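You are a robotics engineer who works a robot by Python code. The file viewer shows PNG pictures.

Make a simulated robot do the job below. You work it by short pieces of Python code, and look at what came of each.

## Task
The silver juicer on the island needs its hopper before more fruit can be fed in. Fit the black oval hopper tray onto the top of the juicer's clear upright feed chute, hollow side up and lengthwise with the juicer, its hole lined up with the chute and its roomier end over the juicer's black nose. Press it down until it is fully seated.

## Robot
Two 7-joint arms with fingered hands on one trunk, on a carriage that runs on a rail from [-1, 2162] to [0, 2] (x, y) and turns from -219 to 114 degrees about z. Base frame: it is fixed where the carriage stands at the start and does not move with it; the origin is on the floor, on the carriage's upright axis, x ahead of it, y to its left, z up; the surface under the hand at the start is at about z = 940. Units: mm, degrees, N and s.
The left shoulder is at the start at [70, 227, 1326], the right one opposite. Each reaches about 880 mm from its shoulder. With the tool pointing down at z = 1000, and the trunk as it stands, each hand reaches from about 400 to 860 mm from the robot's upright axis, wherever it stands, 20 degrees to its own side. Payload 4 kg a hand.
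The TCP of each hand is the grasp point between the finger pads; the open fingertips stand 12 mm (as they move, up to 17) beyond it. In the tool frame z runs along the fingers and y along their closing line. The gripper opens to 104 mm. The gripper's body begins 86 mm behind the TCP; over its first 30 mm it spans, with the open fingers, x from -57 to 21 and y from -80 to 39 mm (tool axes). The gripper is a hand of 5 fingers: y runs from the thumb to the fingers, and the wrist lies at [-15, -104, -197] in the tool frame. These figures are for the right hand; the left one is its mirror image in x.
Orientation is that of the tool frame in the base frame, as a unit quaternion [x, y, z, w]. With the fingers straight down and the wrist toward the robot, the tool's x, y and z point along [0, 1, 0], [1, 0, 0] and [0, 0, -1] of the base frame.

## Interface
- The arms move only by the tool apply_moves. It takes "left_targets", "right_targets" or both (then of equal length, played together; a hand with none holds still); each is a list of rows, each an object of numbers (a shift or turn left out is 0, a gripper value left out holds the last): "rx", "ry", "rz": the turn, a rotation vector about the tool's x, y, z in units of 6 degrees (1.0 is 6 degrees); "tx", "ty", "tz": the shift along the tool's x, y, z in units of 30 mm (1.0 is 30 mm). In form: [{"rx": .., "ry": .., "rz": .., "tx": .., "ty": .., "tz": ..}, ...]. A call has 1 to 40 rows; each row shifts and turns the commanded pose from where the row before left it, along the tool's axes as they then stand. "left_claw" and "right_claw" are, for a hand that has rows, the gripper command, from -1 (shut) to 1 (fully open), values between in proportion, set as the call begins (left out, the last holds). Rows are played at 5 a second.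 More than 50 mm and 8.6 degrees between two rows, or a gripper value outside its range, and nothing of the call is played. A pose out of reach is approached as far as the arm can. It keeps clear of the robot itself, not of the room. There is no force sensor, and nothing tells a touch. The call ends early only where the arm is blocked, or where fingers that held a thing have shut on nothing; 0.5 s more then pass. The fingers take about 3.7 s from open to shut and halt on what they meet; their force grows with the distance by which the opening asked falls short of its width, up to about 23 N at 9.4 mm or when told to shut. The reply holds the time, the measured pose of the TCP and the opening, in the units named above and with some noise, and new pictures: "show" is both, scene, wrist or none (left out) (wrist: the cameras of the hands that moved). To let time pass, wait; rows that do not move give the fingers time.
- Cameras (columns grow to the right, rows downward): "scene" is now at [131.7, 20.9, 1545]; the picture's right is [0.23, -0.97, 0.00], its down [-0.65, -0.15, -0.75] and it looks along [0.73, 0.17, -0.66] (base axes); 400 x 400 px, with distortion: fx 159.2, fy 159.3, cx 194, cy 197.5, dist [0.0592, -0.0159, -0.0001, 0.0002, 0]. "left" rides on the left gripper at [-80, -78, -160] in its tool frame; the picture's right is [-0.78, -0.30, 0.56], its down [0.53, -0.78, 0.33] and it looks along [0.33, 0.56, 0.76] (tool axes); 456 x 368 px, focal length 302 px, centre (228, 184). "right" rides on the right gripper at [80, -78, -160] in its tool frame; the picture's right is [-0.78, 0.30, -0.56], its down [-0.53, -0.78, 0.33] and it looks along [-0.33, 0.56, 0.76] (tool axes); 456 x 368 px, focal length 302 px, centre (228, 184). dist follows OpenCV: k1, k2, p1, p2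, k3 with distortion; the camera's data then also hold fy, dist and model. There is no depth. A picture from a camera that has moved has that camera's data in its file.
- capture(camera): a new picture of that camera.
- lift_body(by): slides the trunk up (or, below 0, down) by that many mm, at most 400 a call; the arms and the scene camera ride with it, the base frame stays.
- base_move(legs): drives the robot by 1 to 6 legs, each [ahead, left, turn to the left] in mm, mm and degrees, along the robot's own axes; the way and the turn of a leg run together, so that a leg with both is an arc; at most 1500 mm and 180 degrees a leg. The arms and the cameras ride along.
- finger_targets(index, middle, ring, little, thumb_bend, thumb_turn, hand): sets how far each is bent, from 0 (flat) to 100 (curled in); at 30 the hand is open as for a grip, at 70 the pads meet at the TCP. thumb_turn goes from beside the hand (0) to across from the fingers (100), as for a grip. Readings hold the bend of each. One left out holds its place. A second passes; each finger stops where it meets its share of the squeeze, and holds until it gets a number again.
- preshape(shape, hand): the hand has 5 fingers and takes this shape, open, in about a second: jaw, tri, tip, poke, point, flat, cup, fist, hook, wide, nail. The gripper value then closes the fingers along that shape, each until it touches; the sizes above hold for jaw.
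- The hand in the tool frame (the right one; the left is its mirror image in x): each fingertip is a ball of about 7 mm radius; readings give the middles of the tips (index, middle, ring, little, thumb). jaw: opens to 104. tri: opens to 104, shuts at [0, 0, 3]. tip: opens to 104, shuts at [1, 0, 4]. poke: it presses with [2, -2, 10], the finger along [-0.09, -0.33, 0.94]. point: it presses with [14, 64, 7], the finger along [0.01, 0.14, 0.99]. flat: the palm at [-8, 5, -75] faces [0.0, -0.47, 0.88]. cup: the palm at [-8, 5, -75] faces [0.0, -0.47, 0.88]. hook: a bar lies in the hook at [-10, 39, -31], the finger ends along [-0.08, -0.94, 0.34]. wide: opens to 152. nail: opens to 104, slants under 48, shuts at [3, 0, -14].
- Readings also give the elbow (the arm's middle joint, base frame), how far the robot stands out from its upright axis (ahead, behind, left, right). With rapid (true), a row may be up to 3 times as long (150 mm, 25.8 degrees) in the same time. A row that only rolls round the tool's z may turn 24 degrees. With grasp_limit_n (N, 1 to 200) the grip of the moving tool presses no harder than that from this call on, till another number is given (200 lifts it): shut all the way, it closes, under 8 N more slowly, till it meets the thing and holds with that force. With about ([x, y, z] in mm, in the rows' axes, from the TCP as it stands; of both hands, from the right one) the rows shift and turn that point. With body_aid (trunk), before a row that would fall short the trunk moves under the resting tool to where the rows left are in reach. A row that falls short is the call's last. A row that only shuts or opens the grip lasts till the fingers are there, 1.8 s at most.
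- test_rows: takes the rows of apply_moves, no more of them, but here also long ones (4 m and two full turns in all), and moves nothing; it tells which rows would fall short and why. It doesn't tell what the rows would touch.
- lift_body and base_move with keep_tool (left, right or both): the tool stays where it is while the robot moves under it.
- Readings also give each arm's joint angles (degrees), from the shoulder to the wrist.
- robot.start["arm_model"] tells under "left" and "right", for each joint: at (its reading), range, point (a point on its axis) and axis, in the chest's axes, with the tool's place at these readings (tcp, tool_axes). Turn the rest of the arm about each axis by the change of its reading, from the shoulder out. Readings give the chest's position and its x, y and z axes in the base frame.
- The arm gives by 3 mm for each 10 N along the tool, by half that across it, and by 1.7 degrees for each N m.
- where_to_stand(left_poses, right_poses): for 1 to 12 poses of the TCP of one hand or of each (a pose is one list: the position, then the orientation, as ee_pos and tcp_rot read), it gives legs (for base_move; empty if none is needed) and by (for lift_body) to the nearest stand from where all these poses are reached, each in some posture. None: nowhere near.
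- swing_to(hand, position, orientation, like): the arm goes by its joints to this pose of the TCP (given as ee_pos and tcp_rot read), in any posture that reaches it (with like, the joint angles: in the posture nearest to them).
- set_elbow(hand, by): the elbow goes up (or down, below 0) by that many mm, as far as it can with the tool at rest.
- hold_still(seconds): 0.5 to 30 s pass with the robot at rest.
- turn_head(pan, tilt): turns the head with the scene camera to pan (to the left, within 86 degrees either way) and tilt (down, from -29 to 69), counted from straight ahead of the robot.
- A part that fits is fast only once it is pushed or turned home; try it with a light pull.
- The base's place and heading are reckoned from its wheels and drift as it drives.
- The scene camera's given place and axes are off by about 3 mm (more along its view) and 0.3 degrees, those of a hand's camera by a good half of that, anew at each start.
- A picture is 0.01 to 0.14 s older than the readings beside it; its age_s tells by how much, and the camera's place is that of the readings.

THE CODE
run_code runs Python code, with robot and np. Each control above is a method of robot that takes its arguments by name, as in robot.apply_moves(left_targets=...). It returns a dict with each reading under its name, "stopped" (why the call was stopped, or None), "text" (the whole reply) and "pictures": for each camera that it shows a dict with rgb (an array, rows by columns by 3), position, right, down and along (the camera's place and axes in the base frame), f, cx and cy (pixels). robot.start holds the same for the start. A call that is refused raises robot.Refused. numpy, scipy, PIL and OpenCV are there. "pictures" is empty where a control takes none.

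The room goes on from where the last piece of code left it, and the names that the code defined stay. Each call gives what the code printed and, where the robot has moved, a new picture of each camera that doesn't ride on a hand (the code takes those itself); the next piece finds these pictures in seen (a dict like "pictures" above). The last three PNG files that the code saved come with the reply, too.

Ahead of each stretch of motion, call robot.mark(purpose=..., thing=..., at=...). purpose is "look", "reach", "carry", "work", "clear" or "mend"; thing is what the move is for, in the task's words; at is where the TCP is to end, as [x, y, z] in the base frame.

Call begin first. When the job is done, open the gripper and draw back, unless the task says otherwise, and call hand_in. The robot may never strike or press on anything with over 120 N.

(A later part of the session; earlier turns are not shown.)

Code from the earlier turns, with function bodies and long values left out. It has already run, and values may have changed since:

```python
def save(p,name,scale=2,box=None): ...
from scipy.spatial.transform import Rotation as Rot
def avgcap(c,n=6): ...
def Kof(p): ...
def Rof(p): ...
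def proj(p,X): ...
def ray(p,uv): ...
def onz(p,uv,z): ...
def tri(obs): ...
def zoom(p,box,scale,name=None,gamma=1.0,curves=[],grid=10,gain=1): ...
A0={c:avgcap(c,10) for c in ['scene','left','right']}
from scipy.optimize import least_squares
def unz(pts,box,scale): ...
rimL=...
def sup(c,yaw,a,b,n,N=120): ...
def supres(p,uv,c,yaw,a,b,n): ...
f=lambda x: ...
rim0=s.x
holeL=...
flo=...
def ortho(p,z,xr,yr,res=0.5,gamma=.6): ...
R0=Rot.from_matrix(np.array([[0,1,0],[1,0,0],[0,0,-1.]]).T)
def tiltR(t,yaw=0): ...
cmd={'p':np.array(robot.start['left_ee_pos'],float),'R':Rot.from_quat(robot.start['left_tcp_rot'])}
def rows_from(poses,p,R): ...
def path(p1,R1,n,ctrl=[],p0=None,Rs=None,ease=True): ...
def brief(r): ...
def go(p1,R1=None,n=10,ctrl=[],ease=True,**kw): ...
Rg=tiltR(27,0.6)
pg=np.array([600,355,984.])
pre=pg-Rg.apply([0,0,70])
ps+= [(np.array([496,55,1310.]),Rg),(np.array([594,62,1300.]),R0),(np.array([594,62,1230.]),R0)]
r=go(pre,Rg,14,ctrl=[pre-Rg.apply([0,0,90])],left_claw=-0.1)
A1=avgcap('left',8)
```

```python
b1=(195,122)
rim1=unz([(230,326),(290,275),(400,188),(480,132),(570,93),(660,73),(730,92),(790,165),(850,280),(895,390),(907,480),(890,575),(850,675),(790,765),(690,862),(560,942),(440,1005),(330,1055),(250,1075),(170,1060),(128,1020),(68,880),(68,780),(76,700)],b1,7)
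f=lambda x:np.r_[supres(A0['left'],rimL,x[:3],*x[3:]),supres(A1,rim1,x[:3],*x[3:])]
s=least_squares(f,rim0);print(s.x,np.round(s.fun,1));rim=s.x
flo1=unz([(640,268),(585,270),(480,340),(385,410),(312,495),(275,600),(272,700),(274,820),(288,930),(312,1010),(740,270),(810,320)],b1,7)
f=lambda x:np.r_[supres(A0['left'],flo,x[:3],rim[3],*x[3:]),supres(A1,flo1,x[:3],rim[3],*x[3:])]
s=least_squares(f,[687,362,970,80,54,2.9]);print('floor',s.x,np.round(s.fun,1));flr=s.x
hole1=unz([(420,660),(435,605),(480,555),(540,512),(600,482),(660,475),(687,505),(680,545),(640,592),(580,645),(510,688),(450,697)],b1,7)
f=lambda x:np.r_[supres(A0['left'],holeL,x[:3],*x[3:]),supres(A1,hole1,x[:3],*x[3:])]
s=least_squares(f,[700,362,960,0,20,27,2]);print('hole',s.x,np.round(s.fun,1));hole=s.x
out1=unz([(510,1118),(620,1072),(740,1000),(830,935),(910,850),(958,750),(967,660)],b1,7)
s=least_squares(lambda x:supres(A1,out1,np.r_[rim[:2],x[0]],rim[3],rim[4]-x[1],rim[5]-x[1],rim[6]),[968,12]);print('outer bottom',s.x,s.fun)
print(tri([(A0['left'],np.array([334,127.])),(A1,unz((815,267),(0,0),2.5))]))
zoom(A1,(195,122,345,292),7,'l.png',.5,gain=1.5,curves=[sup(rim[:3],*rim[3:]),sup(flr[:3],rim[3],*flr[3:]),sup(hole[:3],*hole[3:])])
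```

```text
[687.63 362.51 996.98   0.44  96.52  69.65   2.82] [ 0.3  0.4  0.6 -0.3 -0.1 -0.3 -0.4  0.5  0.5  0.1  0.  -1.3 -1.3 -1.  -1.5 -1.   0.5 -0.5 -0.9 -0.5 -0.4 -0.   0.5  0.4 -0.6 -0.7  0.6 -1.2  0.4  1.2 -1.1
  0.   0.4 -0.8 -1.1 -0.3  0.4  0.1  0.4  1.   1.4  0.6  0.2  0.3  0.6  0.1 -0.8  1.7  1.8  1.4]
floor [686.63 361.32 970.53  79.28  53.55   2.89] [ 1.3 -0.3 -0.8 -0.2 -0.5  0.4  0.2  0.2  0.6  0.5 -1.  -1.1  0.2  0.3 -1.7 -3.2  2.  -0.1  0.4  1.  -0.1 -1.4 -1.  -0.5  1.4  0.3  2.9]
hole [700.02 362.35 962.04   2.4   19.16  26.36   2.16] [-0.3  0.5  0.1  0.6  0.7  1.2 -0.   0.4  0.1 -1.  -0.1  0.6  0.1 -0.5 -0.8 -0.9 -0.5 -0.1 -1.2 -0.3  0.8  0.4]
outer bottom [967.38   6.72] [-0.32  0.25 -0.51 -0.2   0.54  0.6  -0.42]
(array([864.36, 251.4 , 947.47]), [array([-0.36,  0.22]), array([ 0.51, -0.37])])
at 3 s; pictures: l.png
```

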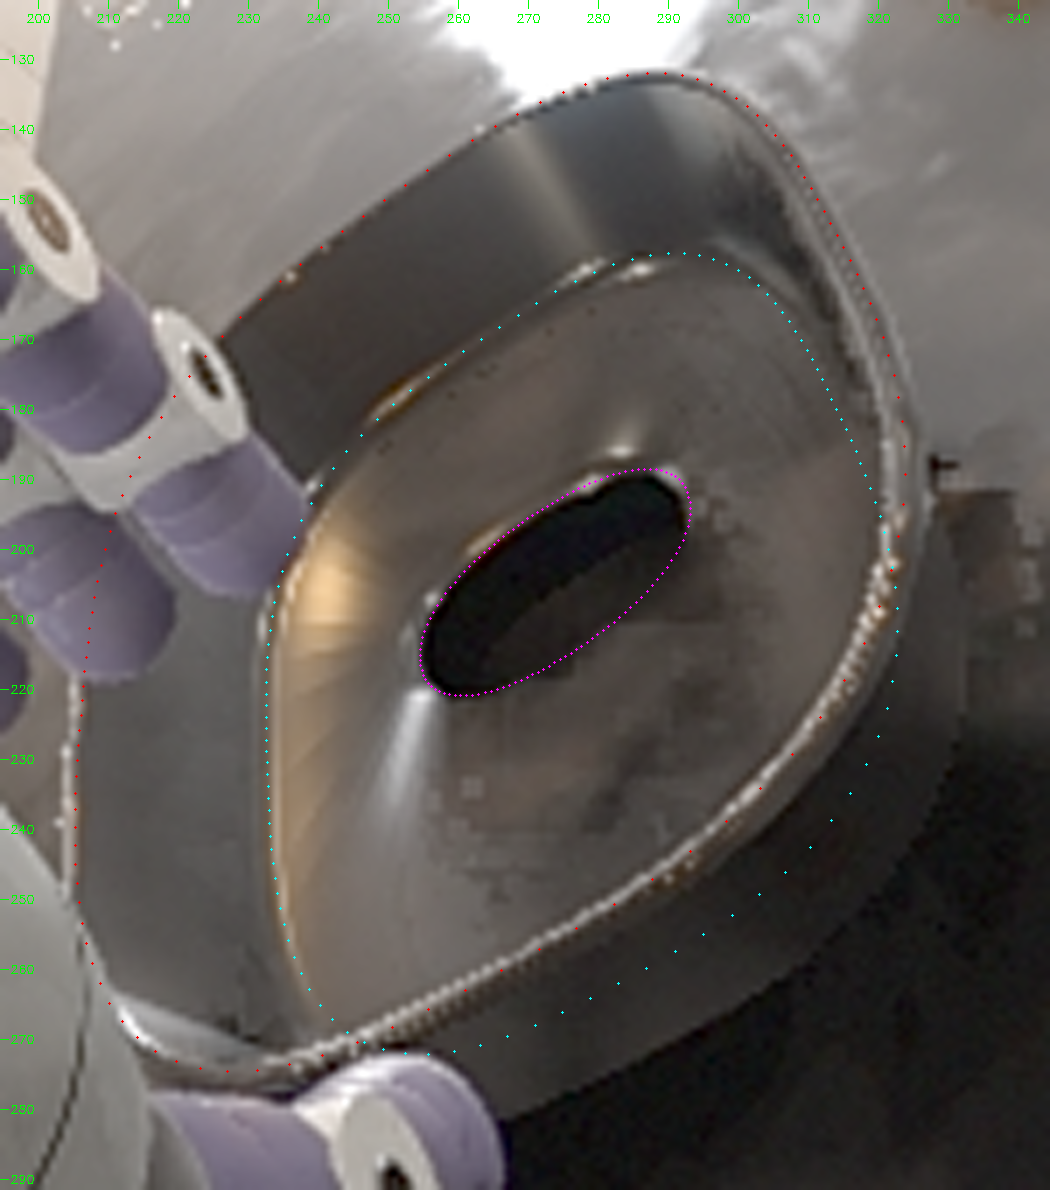

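```python
def meas(n=6):
    rs=[robot.capture(camera='left') for i in range(n)]
    return np.mean([r['left_ee_pos'] for r in rs],0),Rot.from_quat([r['left_tcp_rot'] for r in rs]).mean()
try:
    pm,Rm=meas();print(pm)
    cmd['p']=pm
except Exception as e:
    print(repr(e)); cmd['p']=np.array(r['left_ee_pos'],float)
pg=np.array([598.5,354,981.5])
robot.mark(purpose='reach',thing='black oval hopper tray',at=pg.tolist())
r=go(pg,Rg,6)
r=robot.apply_moves(left_targets=[{'tz':0}],left_claw=-1);brief(r);print(r['left_fingertips'])
A2=avgcap('left',6)
zoom(A2,(0,0,456,368),2.5,'l.png',.55,curves=[sup(rim[:3],*rim[3:]),sup(hole[:3],*hole[3:])],grid=50)
print(robot.capture(camera='left')['text'])
```

```text
KeyError('left_ee_pos')
t 4.8 stopped None pos [598.1, 356.3, 983.2] cmd [598.5 354.  981.5] rot err [ 0.04  0.19 -0.09] open 46.7 bend [52.0, 52.0, 52.0, 52.0, 52.0, 100.0]
t 7.8 stopped None pos [597.8, 356.8, 983.4] cmd [598.5 354.  981.5] rot err [0.1  0.09 0.01] open 0.0 bend [69.0, 72.0, 71.0, 71.0, 66.0, 100.0]
[[-7.0, 2.1, 4.1], [10.6, 2.2, 2.0], [26.9, 4.2, -0.3], [43.1, 3.7, -11.7], [-2.1, -11.5, 1.9]]
taken
at 8 s; pictures: scene, l.png
```

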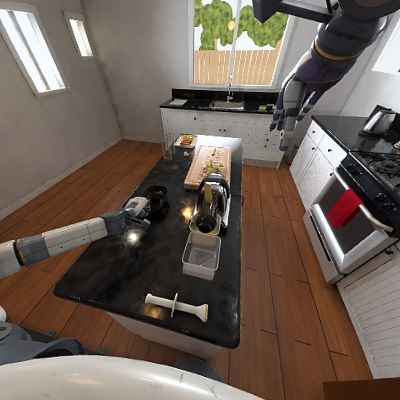

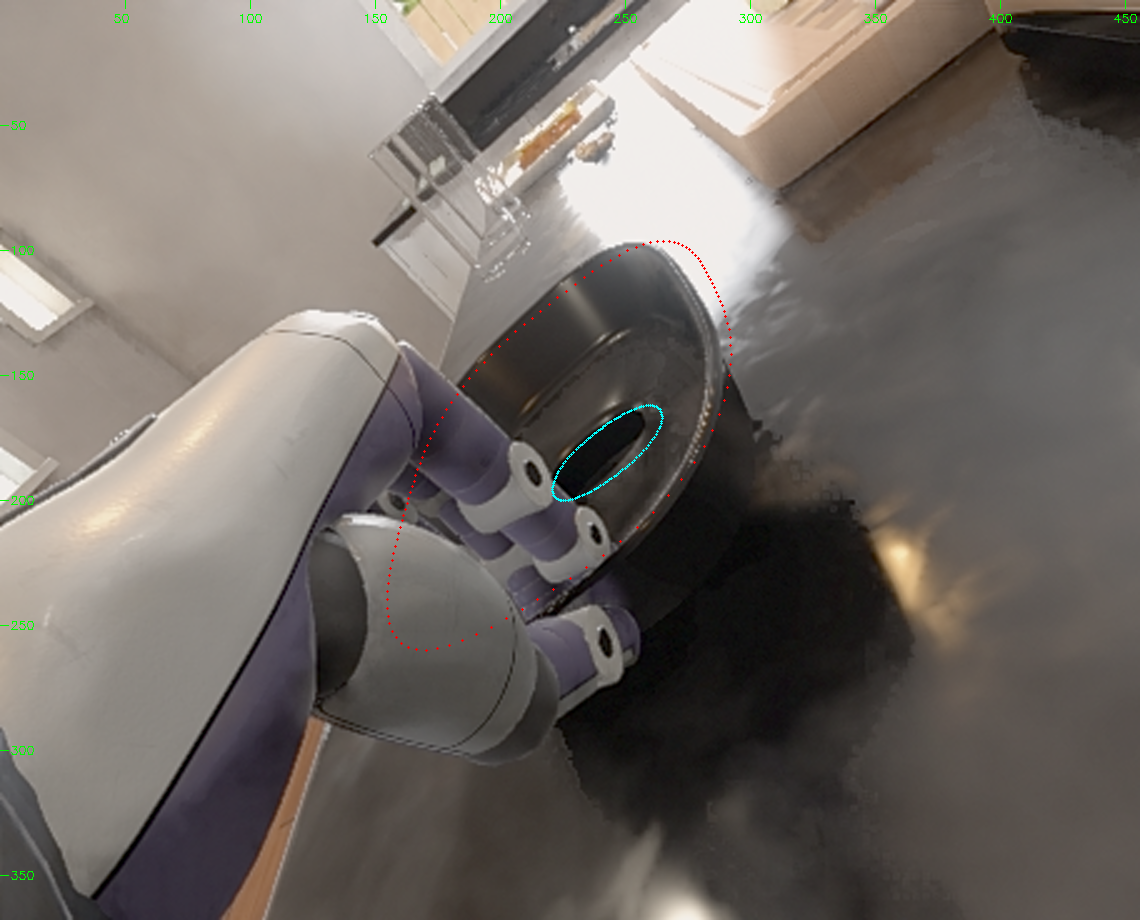

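```python
robot.mark(purpose='carry',thing='black oval hopper tray',at=[496,55,1245])
r=go(pg+[0,0,60],Rg,6);print(r['left_fingertips'])
A3=avgcap('left',6); r3=r
zoom(A3,(170,85,320,265),6,'l.png',.5,gain=1.5,curves=[sup(rim[:3]+[0,0,60],*rim[3:]),sup(hole[:3]+[0,0,60],*hole[3:])])
S3=avgcap('scene',6)
zoom(S3,(110,155,190,230),10,'s.png',.55)
```

```text
t 9.4 stopped None pos [598.1, 357.8, 1042.2] cmd [ 598.5  354.  1041.5] rot err [0.1  0.09 0.01] open 0.0 bend [69.0, 72.0, 71.0, 72.0, 67.0, 100.0]
[[-6.3, 2.3, 3.7], [10.6, 2.2, 2.0], [26.7, 4.3, -0.6], [41.4, 2.4, -11.8], [-1.6, -11.6, 2.0]]
at 9 s; pictures: scene, l.png, s.png
```

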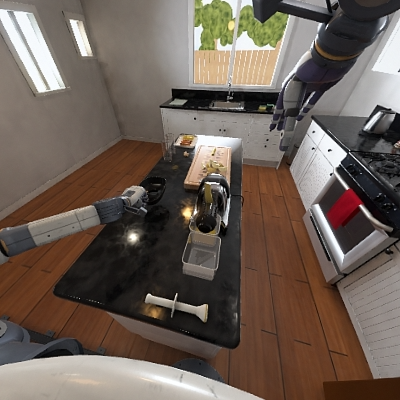

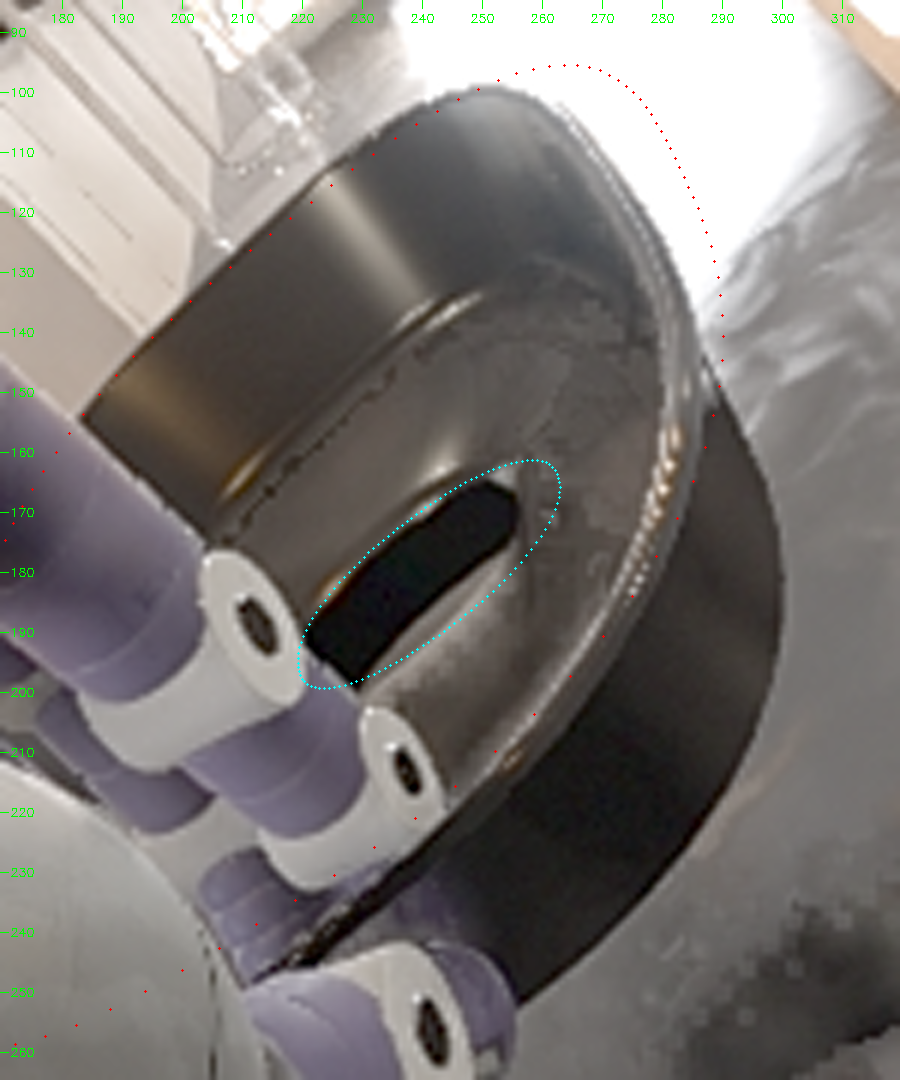

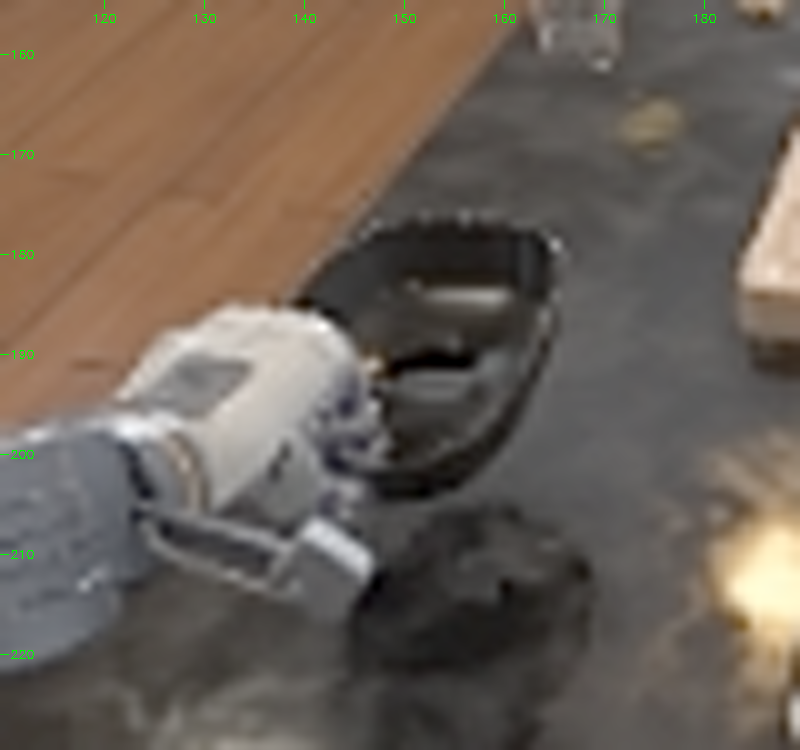

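```python
# hopper frame: origin = hole centre (top of the hole), x lengthwise
Hrim=np.array([-12.4,0,35.0])
M={'rim':sup(Hrim,0,rim[4],rim[5],rim[6],240),'hole':sup(np.zeros(3),0,19.2,26.4,2.16,120),'floor':sup(np.array([-12.6,0,8.5]),0,79.3,53.6,2.89,240)}
def dpoly(P,uv):
    A=P;B=np.roll(P,-1,0);d=B-A
    out=[]
    for q in uv:
        t=np.clip(((q-A)*d).sum(1)/((d*d).sum(1)+1e-12),0,1);e=q-(A+d*t[:,None]);n=np.linalg.norm(e,axis=1);i=n.argmin()
        out.append(n[i]*np.sign(d[i,0]*e[i,1]-d[i,1]*e[i,0]))
    return np.array(out)
def place(x,k): return Rot.from_rotvec(np.radians(x[3:6])).apply(M[k])+x[:3]
def fitpose(obs,x0):
    f=lambda x:np.concatenate([w*dpoly(proj(p,place(x,k)),uv) for p,k,uv,w in obs])
    s=least_squares(f,x0,diff_step=None,x_scale=1)
    sd=np.sqrt(np.diag(np.linalg.inv(s.jac.T@s.jac)))*np.std(s.fun)
    print('pose',s.x,'sd',sd,'rms',np.std(s.fun));return s.x
b3=(170,85)
rim3=unz([(85,417),(130,360),(230,260),(325,172),(410,113),(485,88),(545,102),(600,155),(650,240),(680,340),(683,420),(660,520),(620,615),(565,700),(510,762),(440,825),(340,912),(285,958)],b3,6)
hole3=unz([(325,597),(380,535),(440,490),(480,475),(515,485),(520,520),(480,568),(420,622),(365,678)],b3,6)
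flo3=unz([(232,485),(320,405),(420,322),(465,300)],b3,6)
rimS3=unz([(305,295),(345,253),(395,222),(460,216),(520,226),(556,247),(548,320),(520,385),(485,440),(440,468),(385,470)],(110,155),10)
x3=fitpose([(A3,'rim',rim3,1),(A3,'hole',hole3,.7),(A3,'floor',flo3,.4),(S3,'rim',rimS3,.7)],np.r_[695,372,1022,0,0,6])
zoom(A3,(170,85,320,265),6,'l.png',.5,gain=1.5,curves=[place(x3,k) for k in M])
Rt=Rot.from_quat(r3['left_tcp_rot']);pt=np.array(r3['left_ee_pos'])
inh_p=Rt.inv().apply(x3[:3]-pt);inh_R=Rt.inv()*Rot.from_rotvec(np.radians(x3[3:]))
Rlev=inh_R.inv();print(Rlev.as_matrix().T,Rlev.apply(inh_p))
```

```text
pose [ 710.72  370.56 1016.72   -3.41   -3.13    4.55] sd [2.22 0.42 0.94 0.38 0.25 0.61] rms 0.5759557431527992
[[ 0.07  1.    0.06]
 [ 0.91 -0.09  0.4 ]
 [ 0.4   0.03 -0.91]] [111.8    5.52 -31.08]
at 9 s; pictures: l.png
```

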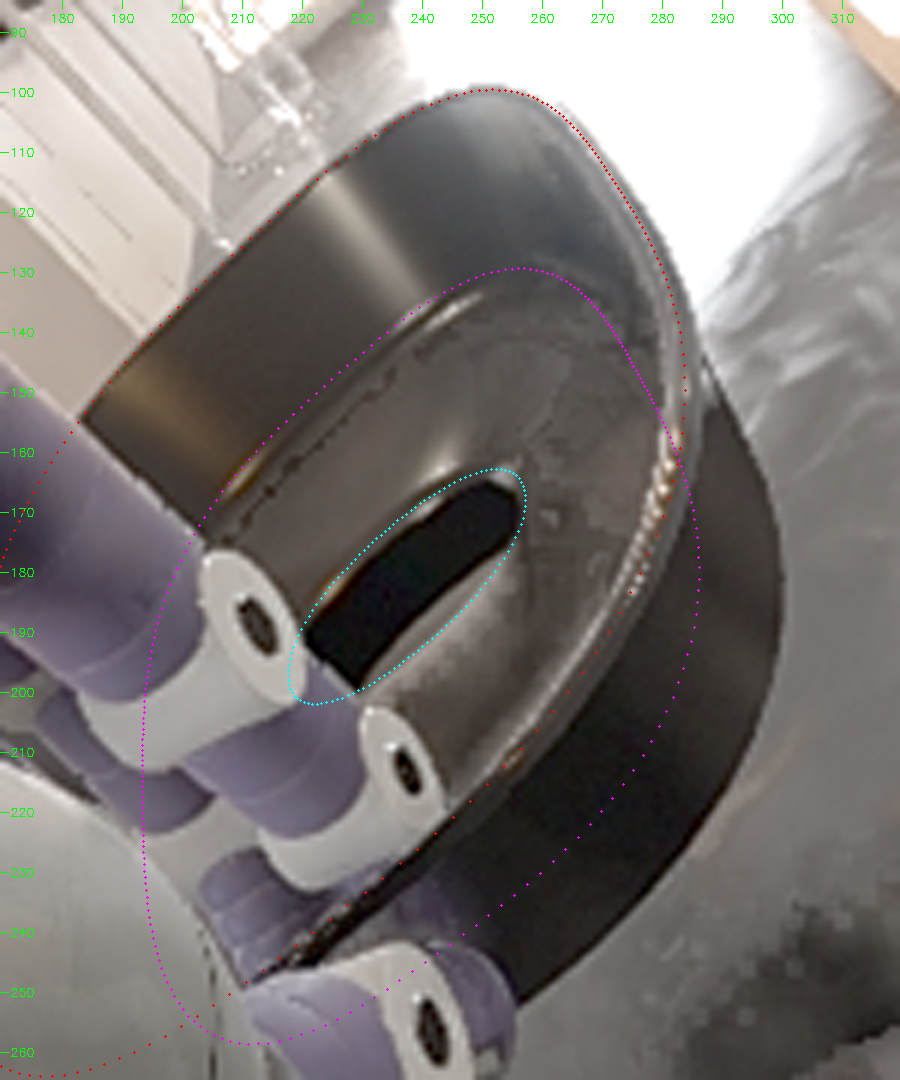

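```python
def fitpose(obs,x0,prior=None,show=True):
    def f(x):
        res=[w*dpoly(proj(p,place(x,k)),uv) for p,k,uv,w in obs]
        if prior is not None: res.append(prior(x))
        return np.concatenate(res)
    s=least_squares(f,x0)
    sd=np.sqrt(np.diag(np.linalg.inv(s.jac.T@s.jac)))*np.std(s.fun)
    if show: print('pose',s.x,'sd',sd,'rms',np.sqrt(np.mean(s.fun**2)))
    return s.x
pin=lambda x:(Rot.from_rotvec(np.radians(x[3:6])).apply([-101,-6,18.5])+x[:3]-(pt+Rt.apply([0,-4.7,3])))*np.array([2,.7,1])
rim3=unz([(86,418),(131,361),(231,261),(326,173),(411,114),(485,90),(545,102),(600,153),(655,240),(688,340),(692,420),(670,520),(628,617),(570,705),(512,766),(440,828),(340,914),(285,960)],b3,6)
x3=fitpose([(A3,'rim',rim3,1),(A3,'hole',hole3[:6],.7),(A3,'floor',flo3,.4),(S3,'rim',rimS3,.7)],np.r_[695,372,1022,0,0,6],pin)
zoom(A3,(170,85,320,265),6,'l.png',.5,gain=1.5,curves=[place(x3,k) for k in M])
zoom(S3,(110,155,190,230),10,'s.png',.55,curves=[place(x3,k) for k in ['rim','hole']])
inh_p=Rt.inv().apply(x3[:3]-pt);inh_R=Rt.inv()*Rot.from_rotvec(np.radians(x3[3:]))
Rlev=inh_R.inv();print(Rlev.as_matrix().T,Rlev.apply(inh_p))
mid=np.array([505,205,1285.])
ps=path(mid,Rlev,12,[[575,340,1230]])+[(np.array([496,55,1300.]),Rlev),(np.array([496,55,1225.]),Rlev)]
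print(robot.test_rows(left_targets=rows_from(ps,cmd['p'],cmd['R']))['text'])
```

```text
pose [ 696.43  368.48 1022.11   -2.51   -1.61    4.23] sd [0.36 0.35 0.25 0.38 0.12 0.5 ] rms 0.7148871696899455
[[ 0.06  1.    0.04]
 [ 0.9  -0.08  0.43]
 [ 0.43  0.01 -0.9 ]] [ 98.29   4.36 -22.53]
every row is in reach
left fingertips at the last pose, as now bent (base frame): [[501.0, 51.0, 1224.0], [500.0, 67.0, 1226.0], [502.0, 83.0, 1230.0], [497.0, 98.0, 1241.0], [488.0, 57.0, 1220.0]]
at 9 s; pictures: scene, l.png, s.png
```

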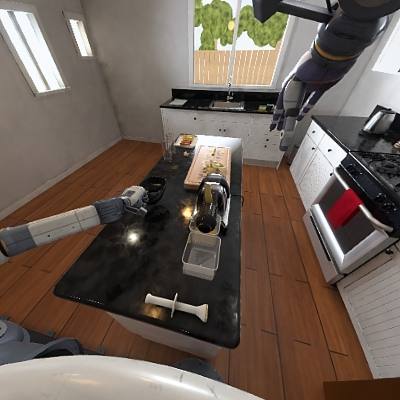

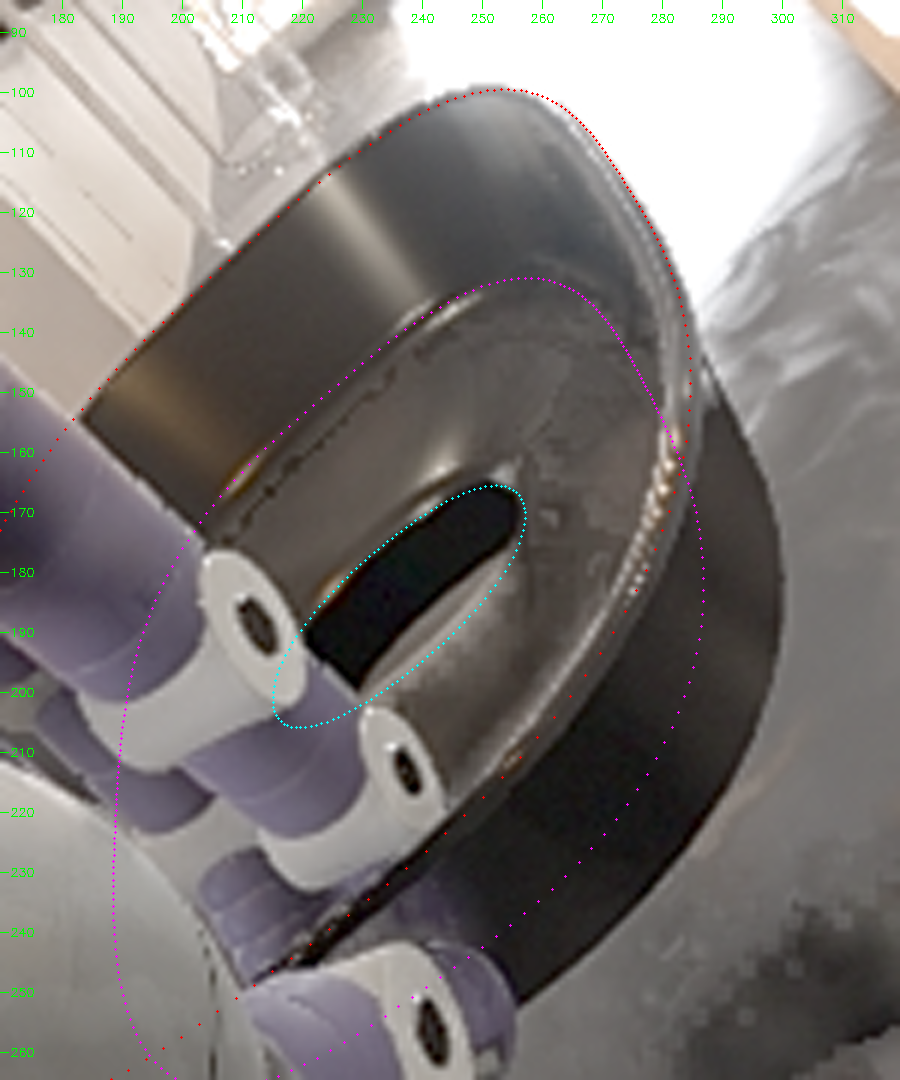

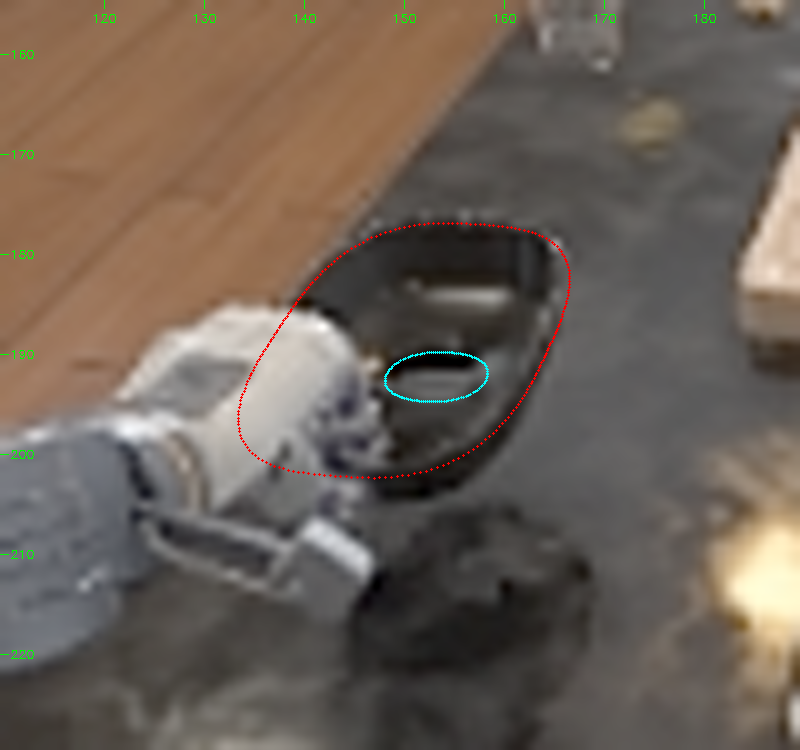

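```python
robot.mark(purpose='carry',thing='black oval hopper tray',at=[496,57,1240])
r=go(mid,Rlev,14,[[575,345,1230]]);r4=r;print(r['left_joint angles'],r['chest position'],r['right_ee_pos'])
A4={c:avgcap(c,8) for c in ['left','right','scene']}
def hop(r):
    Rt=Rot.from_quat(r['left_tcp_rot']);return np.r_[np.array(r['left_ee_pos'])+Rt.apply(inh_p),np.degrees((Rt*inh_R).as_rotvec())]
x4=hop(r);print(x4)
zoom(A4['left'],(0,0,456,368),2.5,'l.png',.6,curves=[place(x4,k) for k in ['rim','hole']],grid=50)
zoom(A4['right'],(0,0,456,368),2,'r.png',.6,curves=[place(x4,k) for k in ['rim','hole']],grid=50)
zoom(A4['scene'],(110,110,240,240),8,'s.png',.6)
```

```text
t 12.6 stopped None pos [507.4, 205.5, 1285.5] cmd [ 505.  205. 1285.] rot err [-0.09 -0.27  0.31] open 0.0 bend [72.0, 71.0, 71.0, 71.0, 69.0, 100.0]
[70.8, 56.7, -45.9, 138.0, 43.8, -92.5, 58.8] [0.5, 1.9, 1327.8] [514.7, -77.3, 1414.5]
[ 605.77  210.36 1263.42   -0.09   -0.27    0.31]
at 13 s; pictures: scene, l.png, r.png, s.png
```

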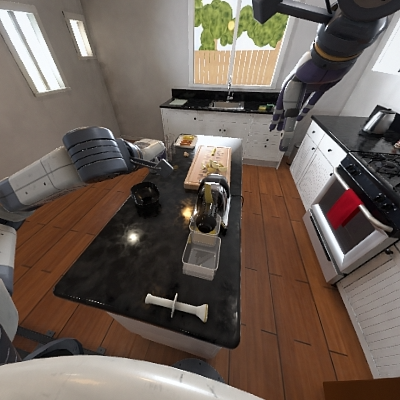

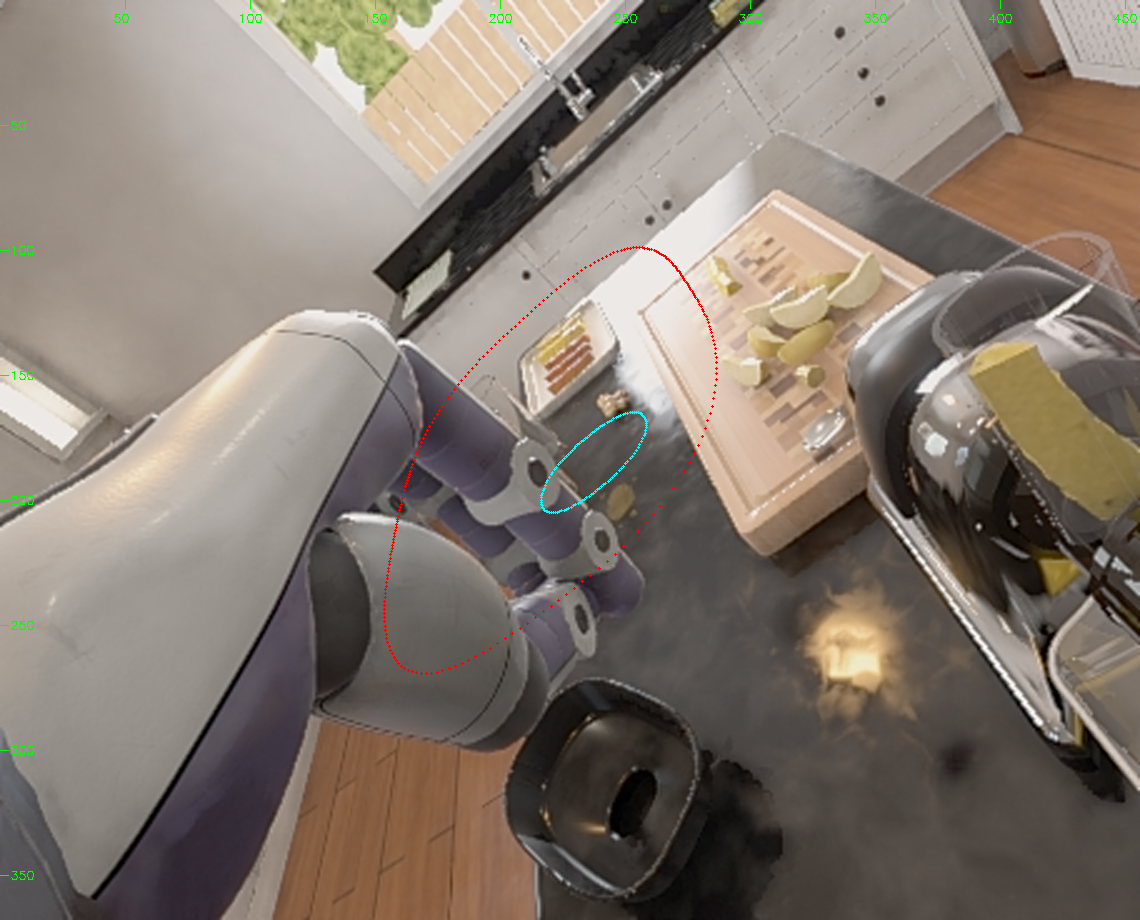

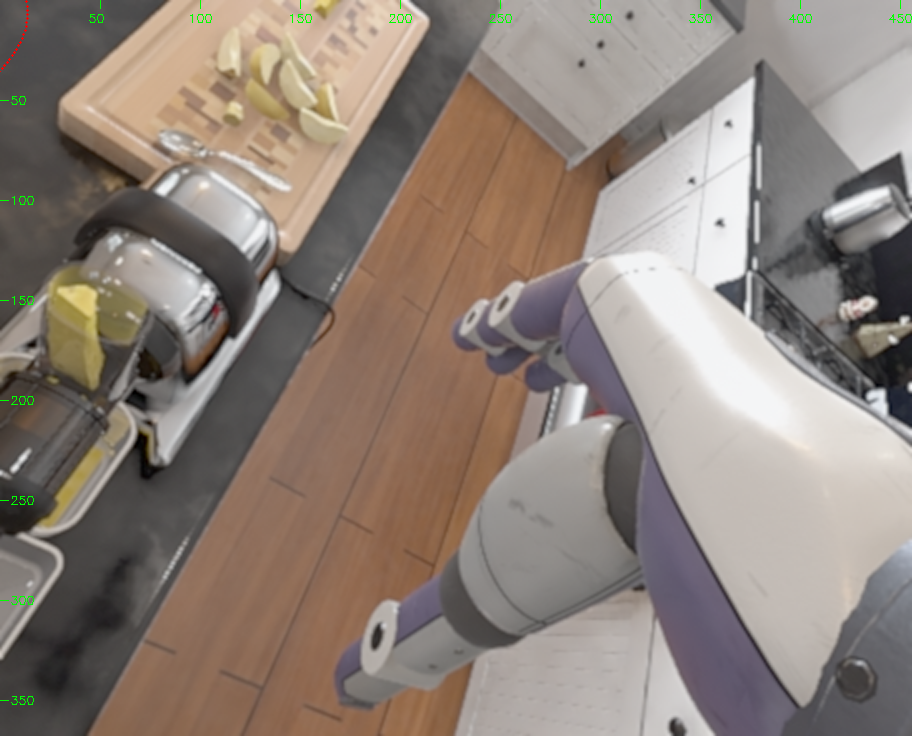

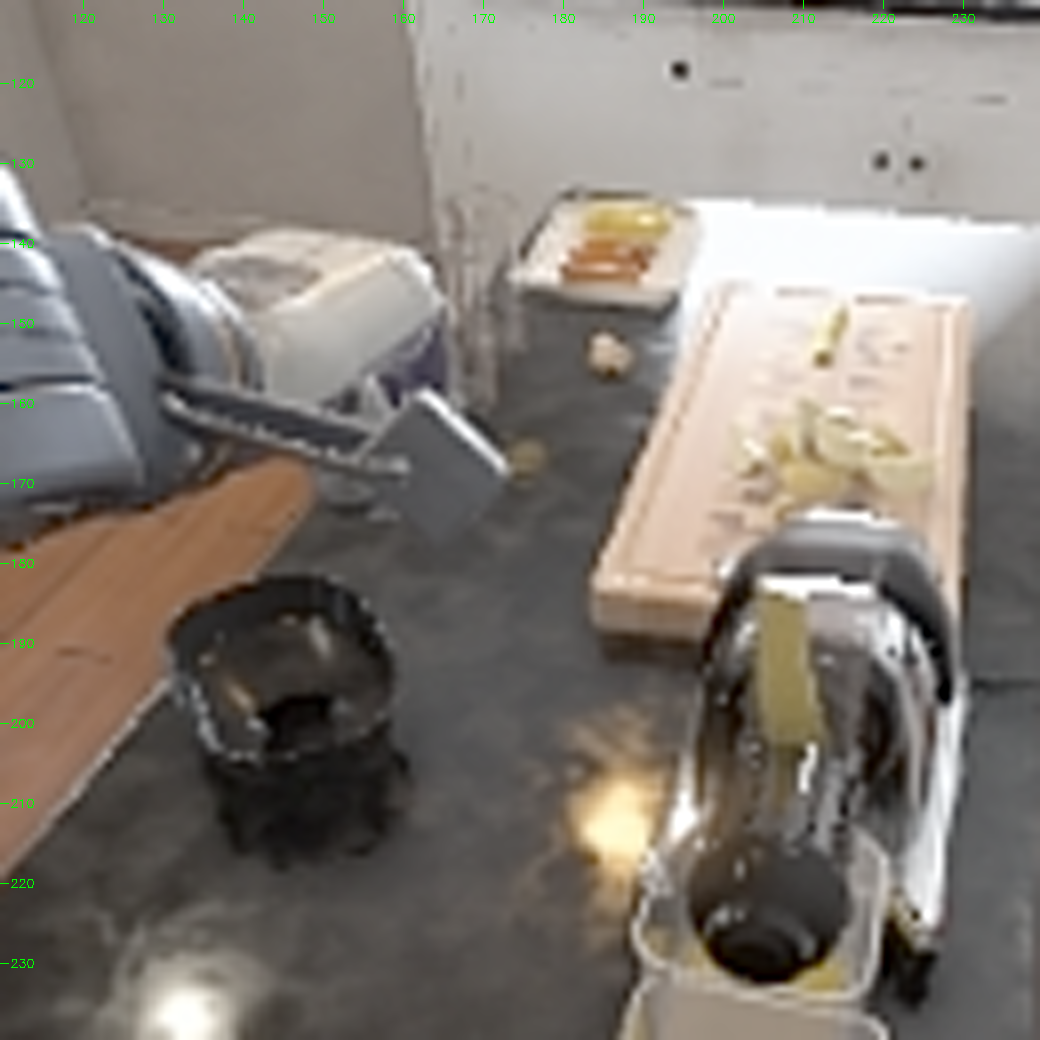

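```python
print(r4['text'])
zoom(A4['left'],(190,260,320,368),9,'l.png',.5,gain=1.5)
zoom(A4['left'],(356,80,456,220),8,'c.png',.8)
zoom(A4['scene'],(120,172,170,222),16,'s.png',.55)
```

```text
clock: 12.6
left_ee_pos: [507.4, 205.5, 1285.5]
left_tcp_rot: [0.713, 0.666, 0.167, 0.146]
left_opening: 0.0
left_shape: jaw
left_bend: [72.0, 71.0, 71.0, 71.0, 69.0, 100.0]
left_fingertips: [[-8.5, -1.7, 3.2], [10.7, 3.7, 3.3], [27.0, 2.9, -1.1], [42.3, 5.5, -12.9], [1.7, -0.2, -2.2]]
left_joint angles: [70.8, 56.7, -45.9, 138.0, 43.8, -92.5, 58.8]
left_elbow: [262.4, 501.9, 1277.7]
right_ee_pos: [514.7, -77.3, 1414.5]
right_tcp_rot: [0.708, 0.707, 0.0, 0.0]
right_opening: 103.6
right_shape: jaw
right_bend: [30.0, 30.0, 30.0, 30.0, 30.0, 97.0]
right_fingertips: [[5.5, 57.9, 3.2], [-10.9, 59.1, 3.7], [-27.6, 58.2, 0.1], [-43.3, 57.3, -18.9], [0.2, -59.7, 1.3]]
right_joint angles: [123.2, 30.4, -81.3, 98.2, 87.8, -97.2, 67.4]
right_elbow: [321.1, -378.8, 1496.2]
left joints allow a turn about the tool's z of: [240.0, -90.0]
trunk travel left (down, up): [-821.0, 119.0]
robot x, y, heading: [-0.3, 0.4, -0.0]
stands out: [591.0, 228.0, 2380.0, 448.0]
chest position: [0.5, 1.9, 1327.8]
chest axes: [[1.0, 0.0, 0.0], [0.0, 1.0, 0.0], [0.0, 0.0, 1.0]]
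head pan, tilt: [13.2, 41.6]
at 13 s; pictures: l.png, c.png, s.png
```

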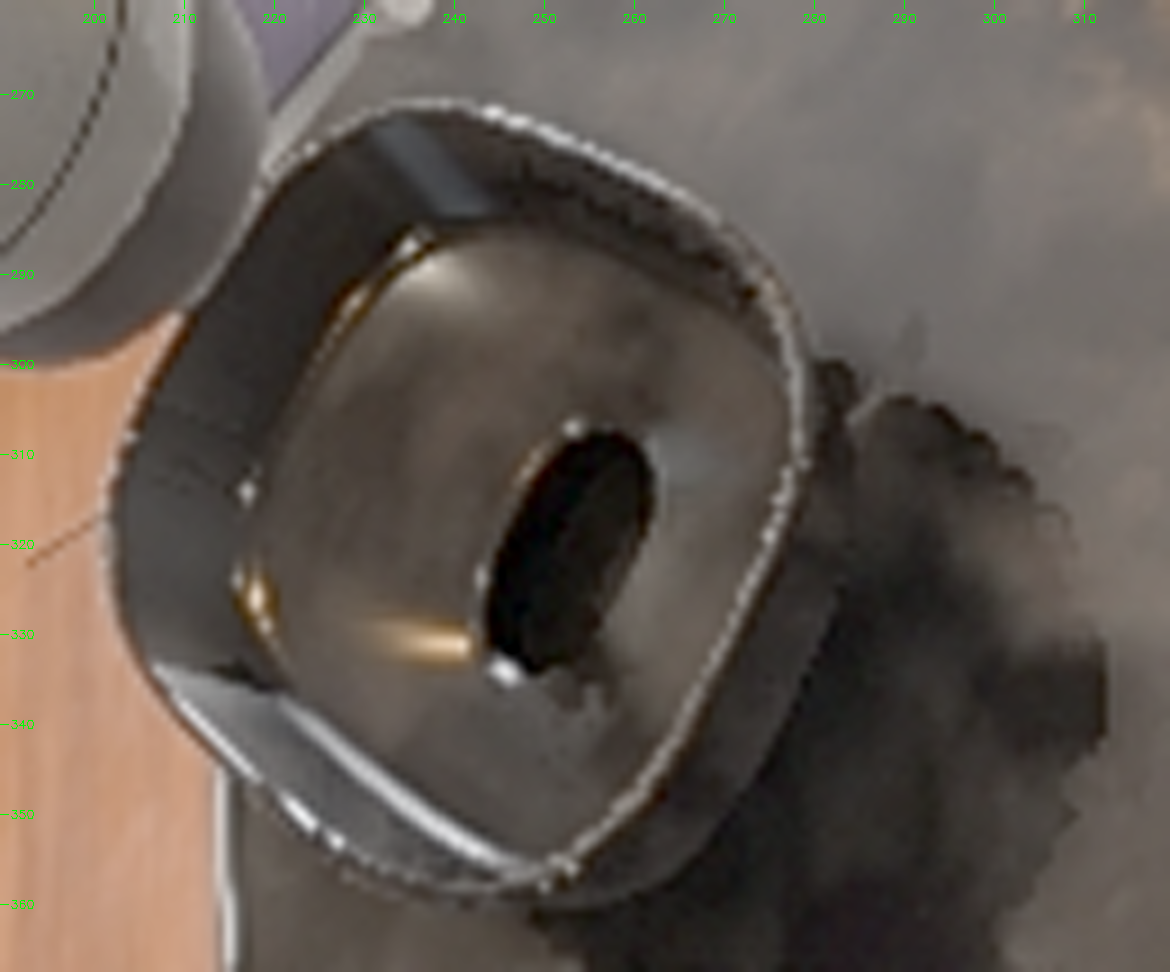

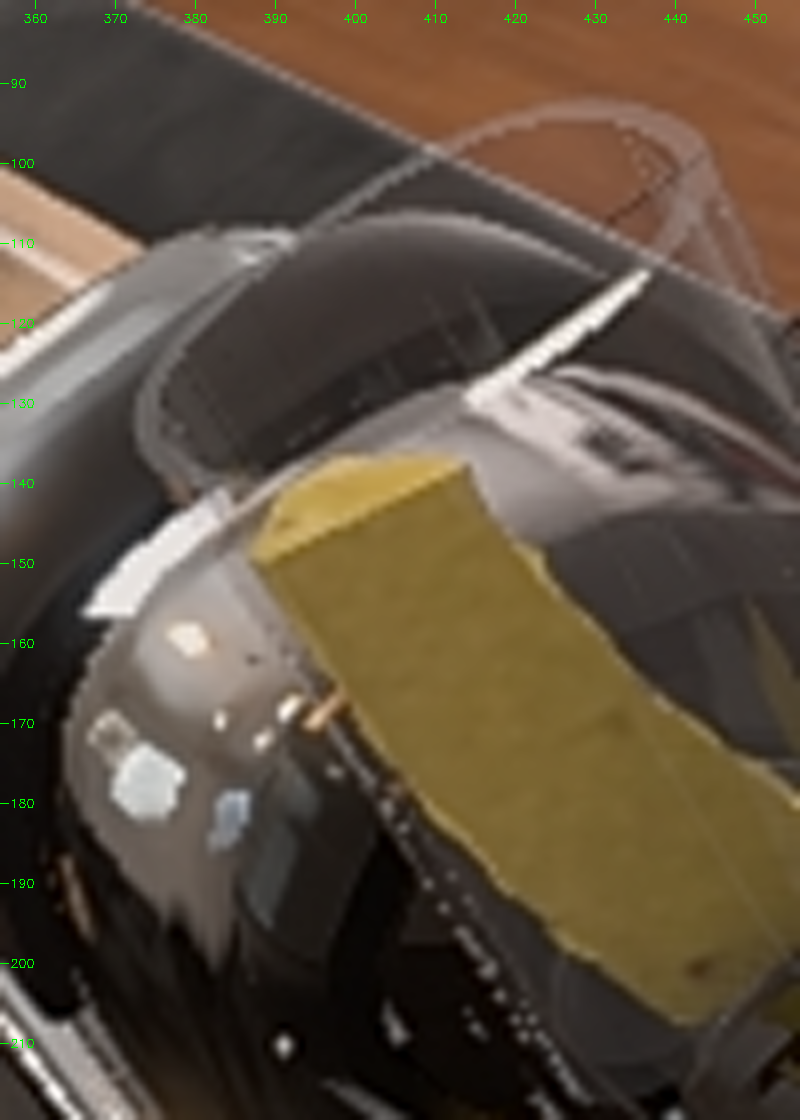

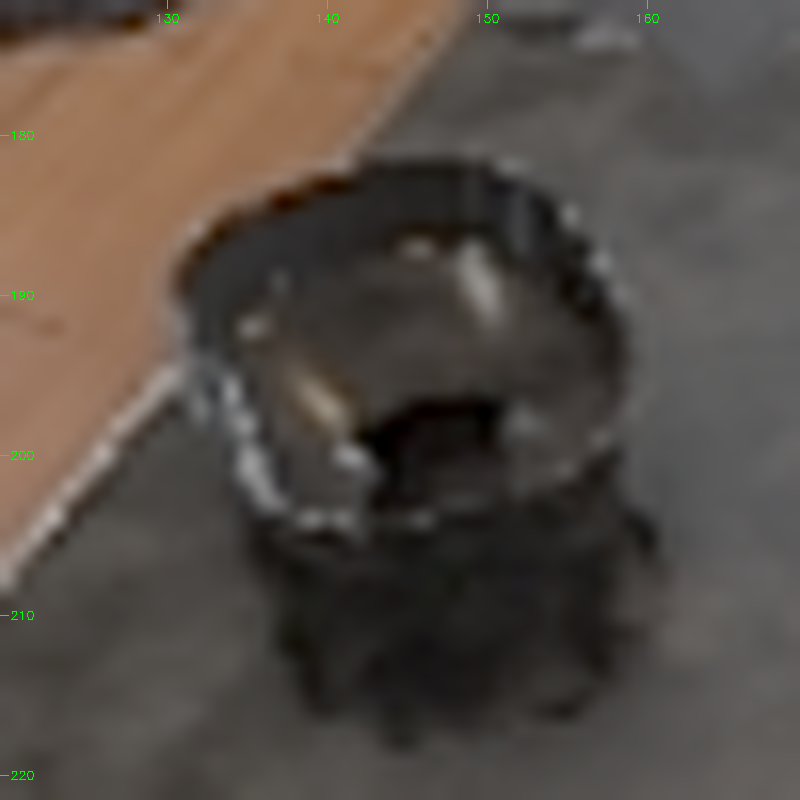

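```python
b4=(190,260)
rim4=unz([(430,103),(495,112),(590,148),(690,200),(765,285),(797,380),(793,480),(745,595),(690,710),(635,800),(560,868),(480,893),(390,880),(310,825),(230,760),(160,680),(118,600),(107,510),(128,435),(180,325),(235,245),(280,175),(350,125)],b4,9)
hole4=unz([(595,428),(640,445),(655,500),(625,585),(580,650),(530,676),(487,650),(483,580),(505,510),(545,450)],b4,9)
rimS4=unz([(430,160),(510,168),(570,212),(610,275),(627,360),(605,435),(560,475),(490,502),(420,518),(310,520),(255,490),(200,400),(172,290),(200,235),(280,192),(350,170)],(120,172),16)
x4=fitpose([(A4['left'],'rim',rim4,1),(A4['left'],'hole',hole4,.7),(A4['scene'],'rim',rimS4,.7)],np.r_[700,420,962,0,0,-140])
Rh=Rot.from_rotvec(np.radians(x4[3:]));print(Rh.as_euler('ZYX',degrees=True),'rim centre',Rh.apply(Hrim)+x4[:3])
xx=fitpose([(A4['left'],'rim',rim4,1),(A4['left'],'hole',hole4,.7),(A4['scene'],'rim',rimS4,.7)],np.r_[720,440,962,0,0,40])
zoom(A4['left'],(190,260,320,368),9,'l.png',.5,gain=1.5,curves=[place(x4,k) for k in M])
print('edge',onz(A4['left'],unz([(220,790),(228,960)],b4,9),942))
chL=unz([(148,420),(165,365),(225,300),(320,222),(420,158),(510,121),(600,108),(670,125),(700,170),(685,225),(640,280),(560,342),(480,398),(240,490),(180,473)],(356,80),8)
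chR=unz([(245,270),(290,200),(380,170),(500,205),(620,265),(720,345),(745,410),(715,495),(660,560),(590,568),(510,553),(400,510),(300,448),(243,380)],(0,115),10)
f=lambda x:np.r_[supres(A4['left'],chL,x[:3],*x[3:]),.7*supres(A0['right'],chR,x[:3],*x[3:])]
s=least_squares(f,[596,62,1215,0,20,28,2]);print('chute',s.x,np.round(s.fun,1));chute=s.x
zoom(A4['left'],(356,80,456,220),8,'c.png',.8,curves=[sup(chute[:3],*chute[3:])])
zoom(A0['right'],(0,115,100,215),10,'r.png',.7,curves=[sup(chute[:3],*chute[3:])])
```

```text
pose [ 705.89  417.82  962.56   -0.4    -0.57 -140.15] sd [0.99 0.89 1.13 0.31 0.52 0.48] rms 0.3417815994736407
[-140.15   -0.44    0.31] rim centre [715.49 426.08 997.46]
pose [713.76 424.07 970.73  -2.37   2.48  41.82] sd [5.74 5.05 6.28 2.5  1.41 3.07] rms 2.1096459689475946
edge [[712.39 534.78 942.  ]
 [674.9  534.08 942.  ]]
chute [ 590.93   62.57 1223.     -0.23   19.69   26.49    2.41] [-0.5 -0.3 -0.4  0.2  0.6  0.5  0.5  0.9  0.6  0.9  1.   0.4  0.5  0.1  0.  -0.3  0.9  1.2 -0.3 -0.2 -0.2 -1.1 -1.8 -0.8 -1.2 -1.3 -0.8 -0.5 -0.5]
at 13 s; pictures: l.png, c.png, r.png
```

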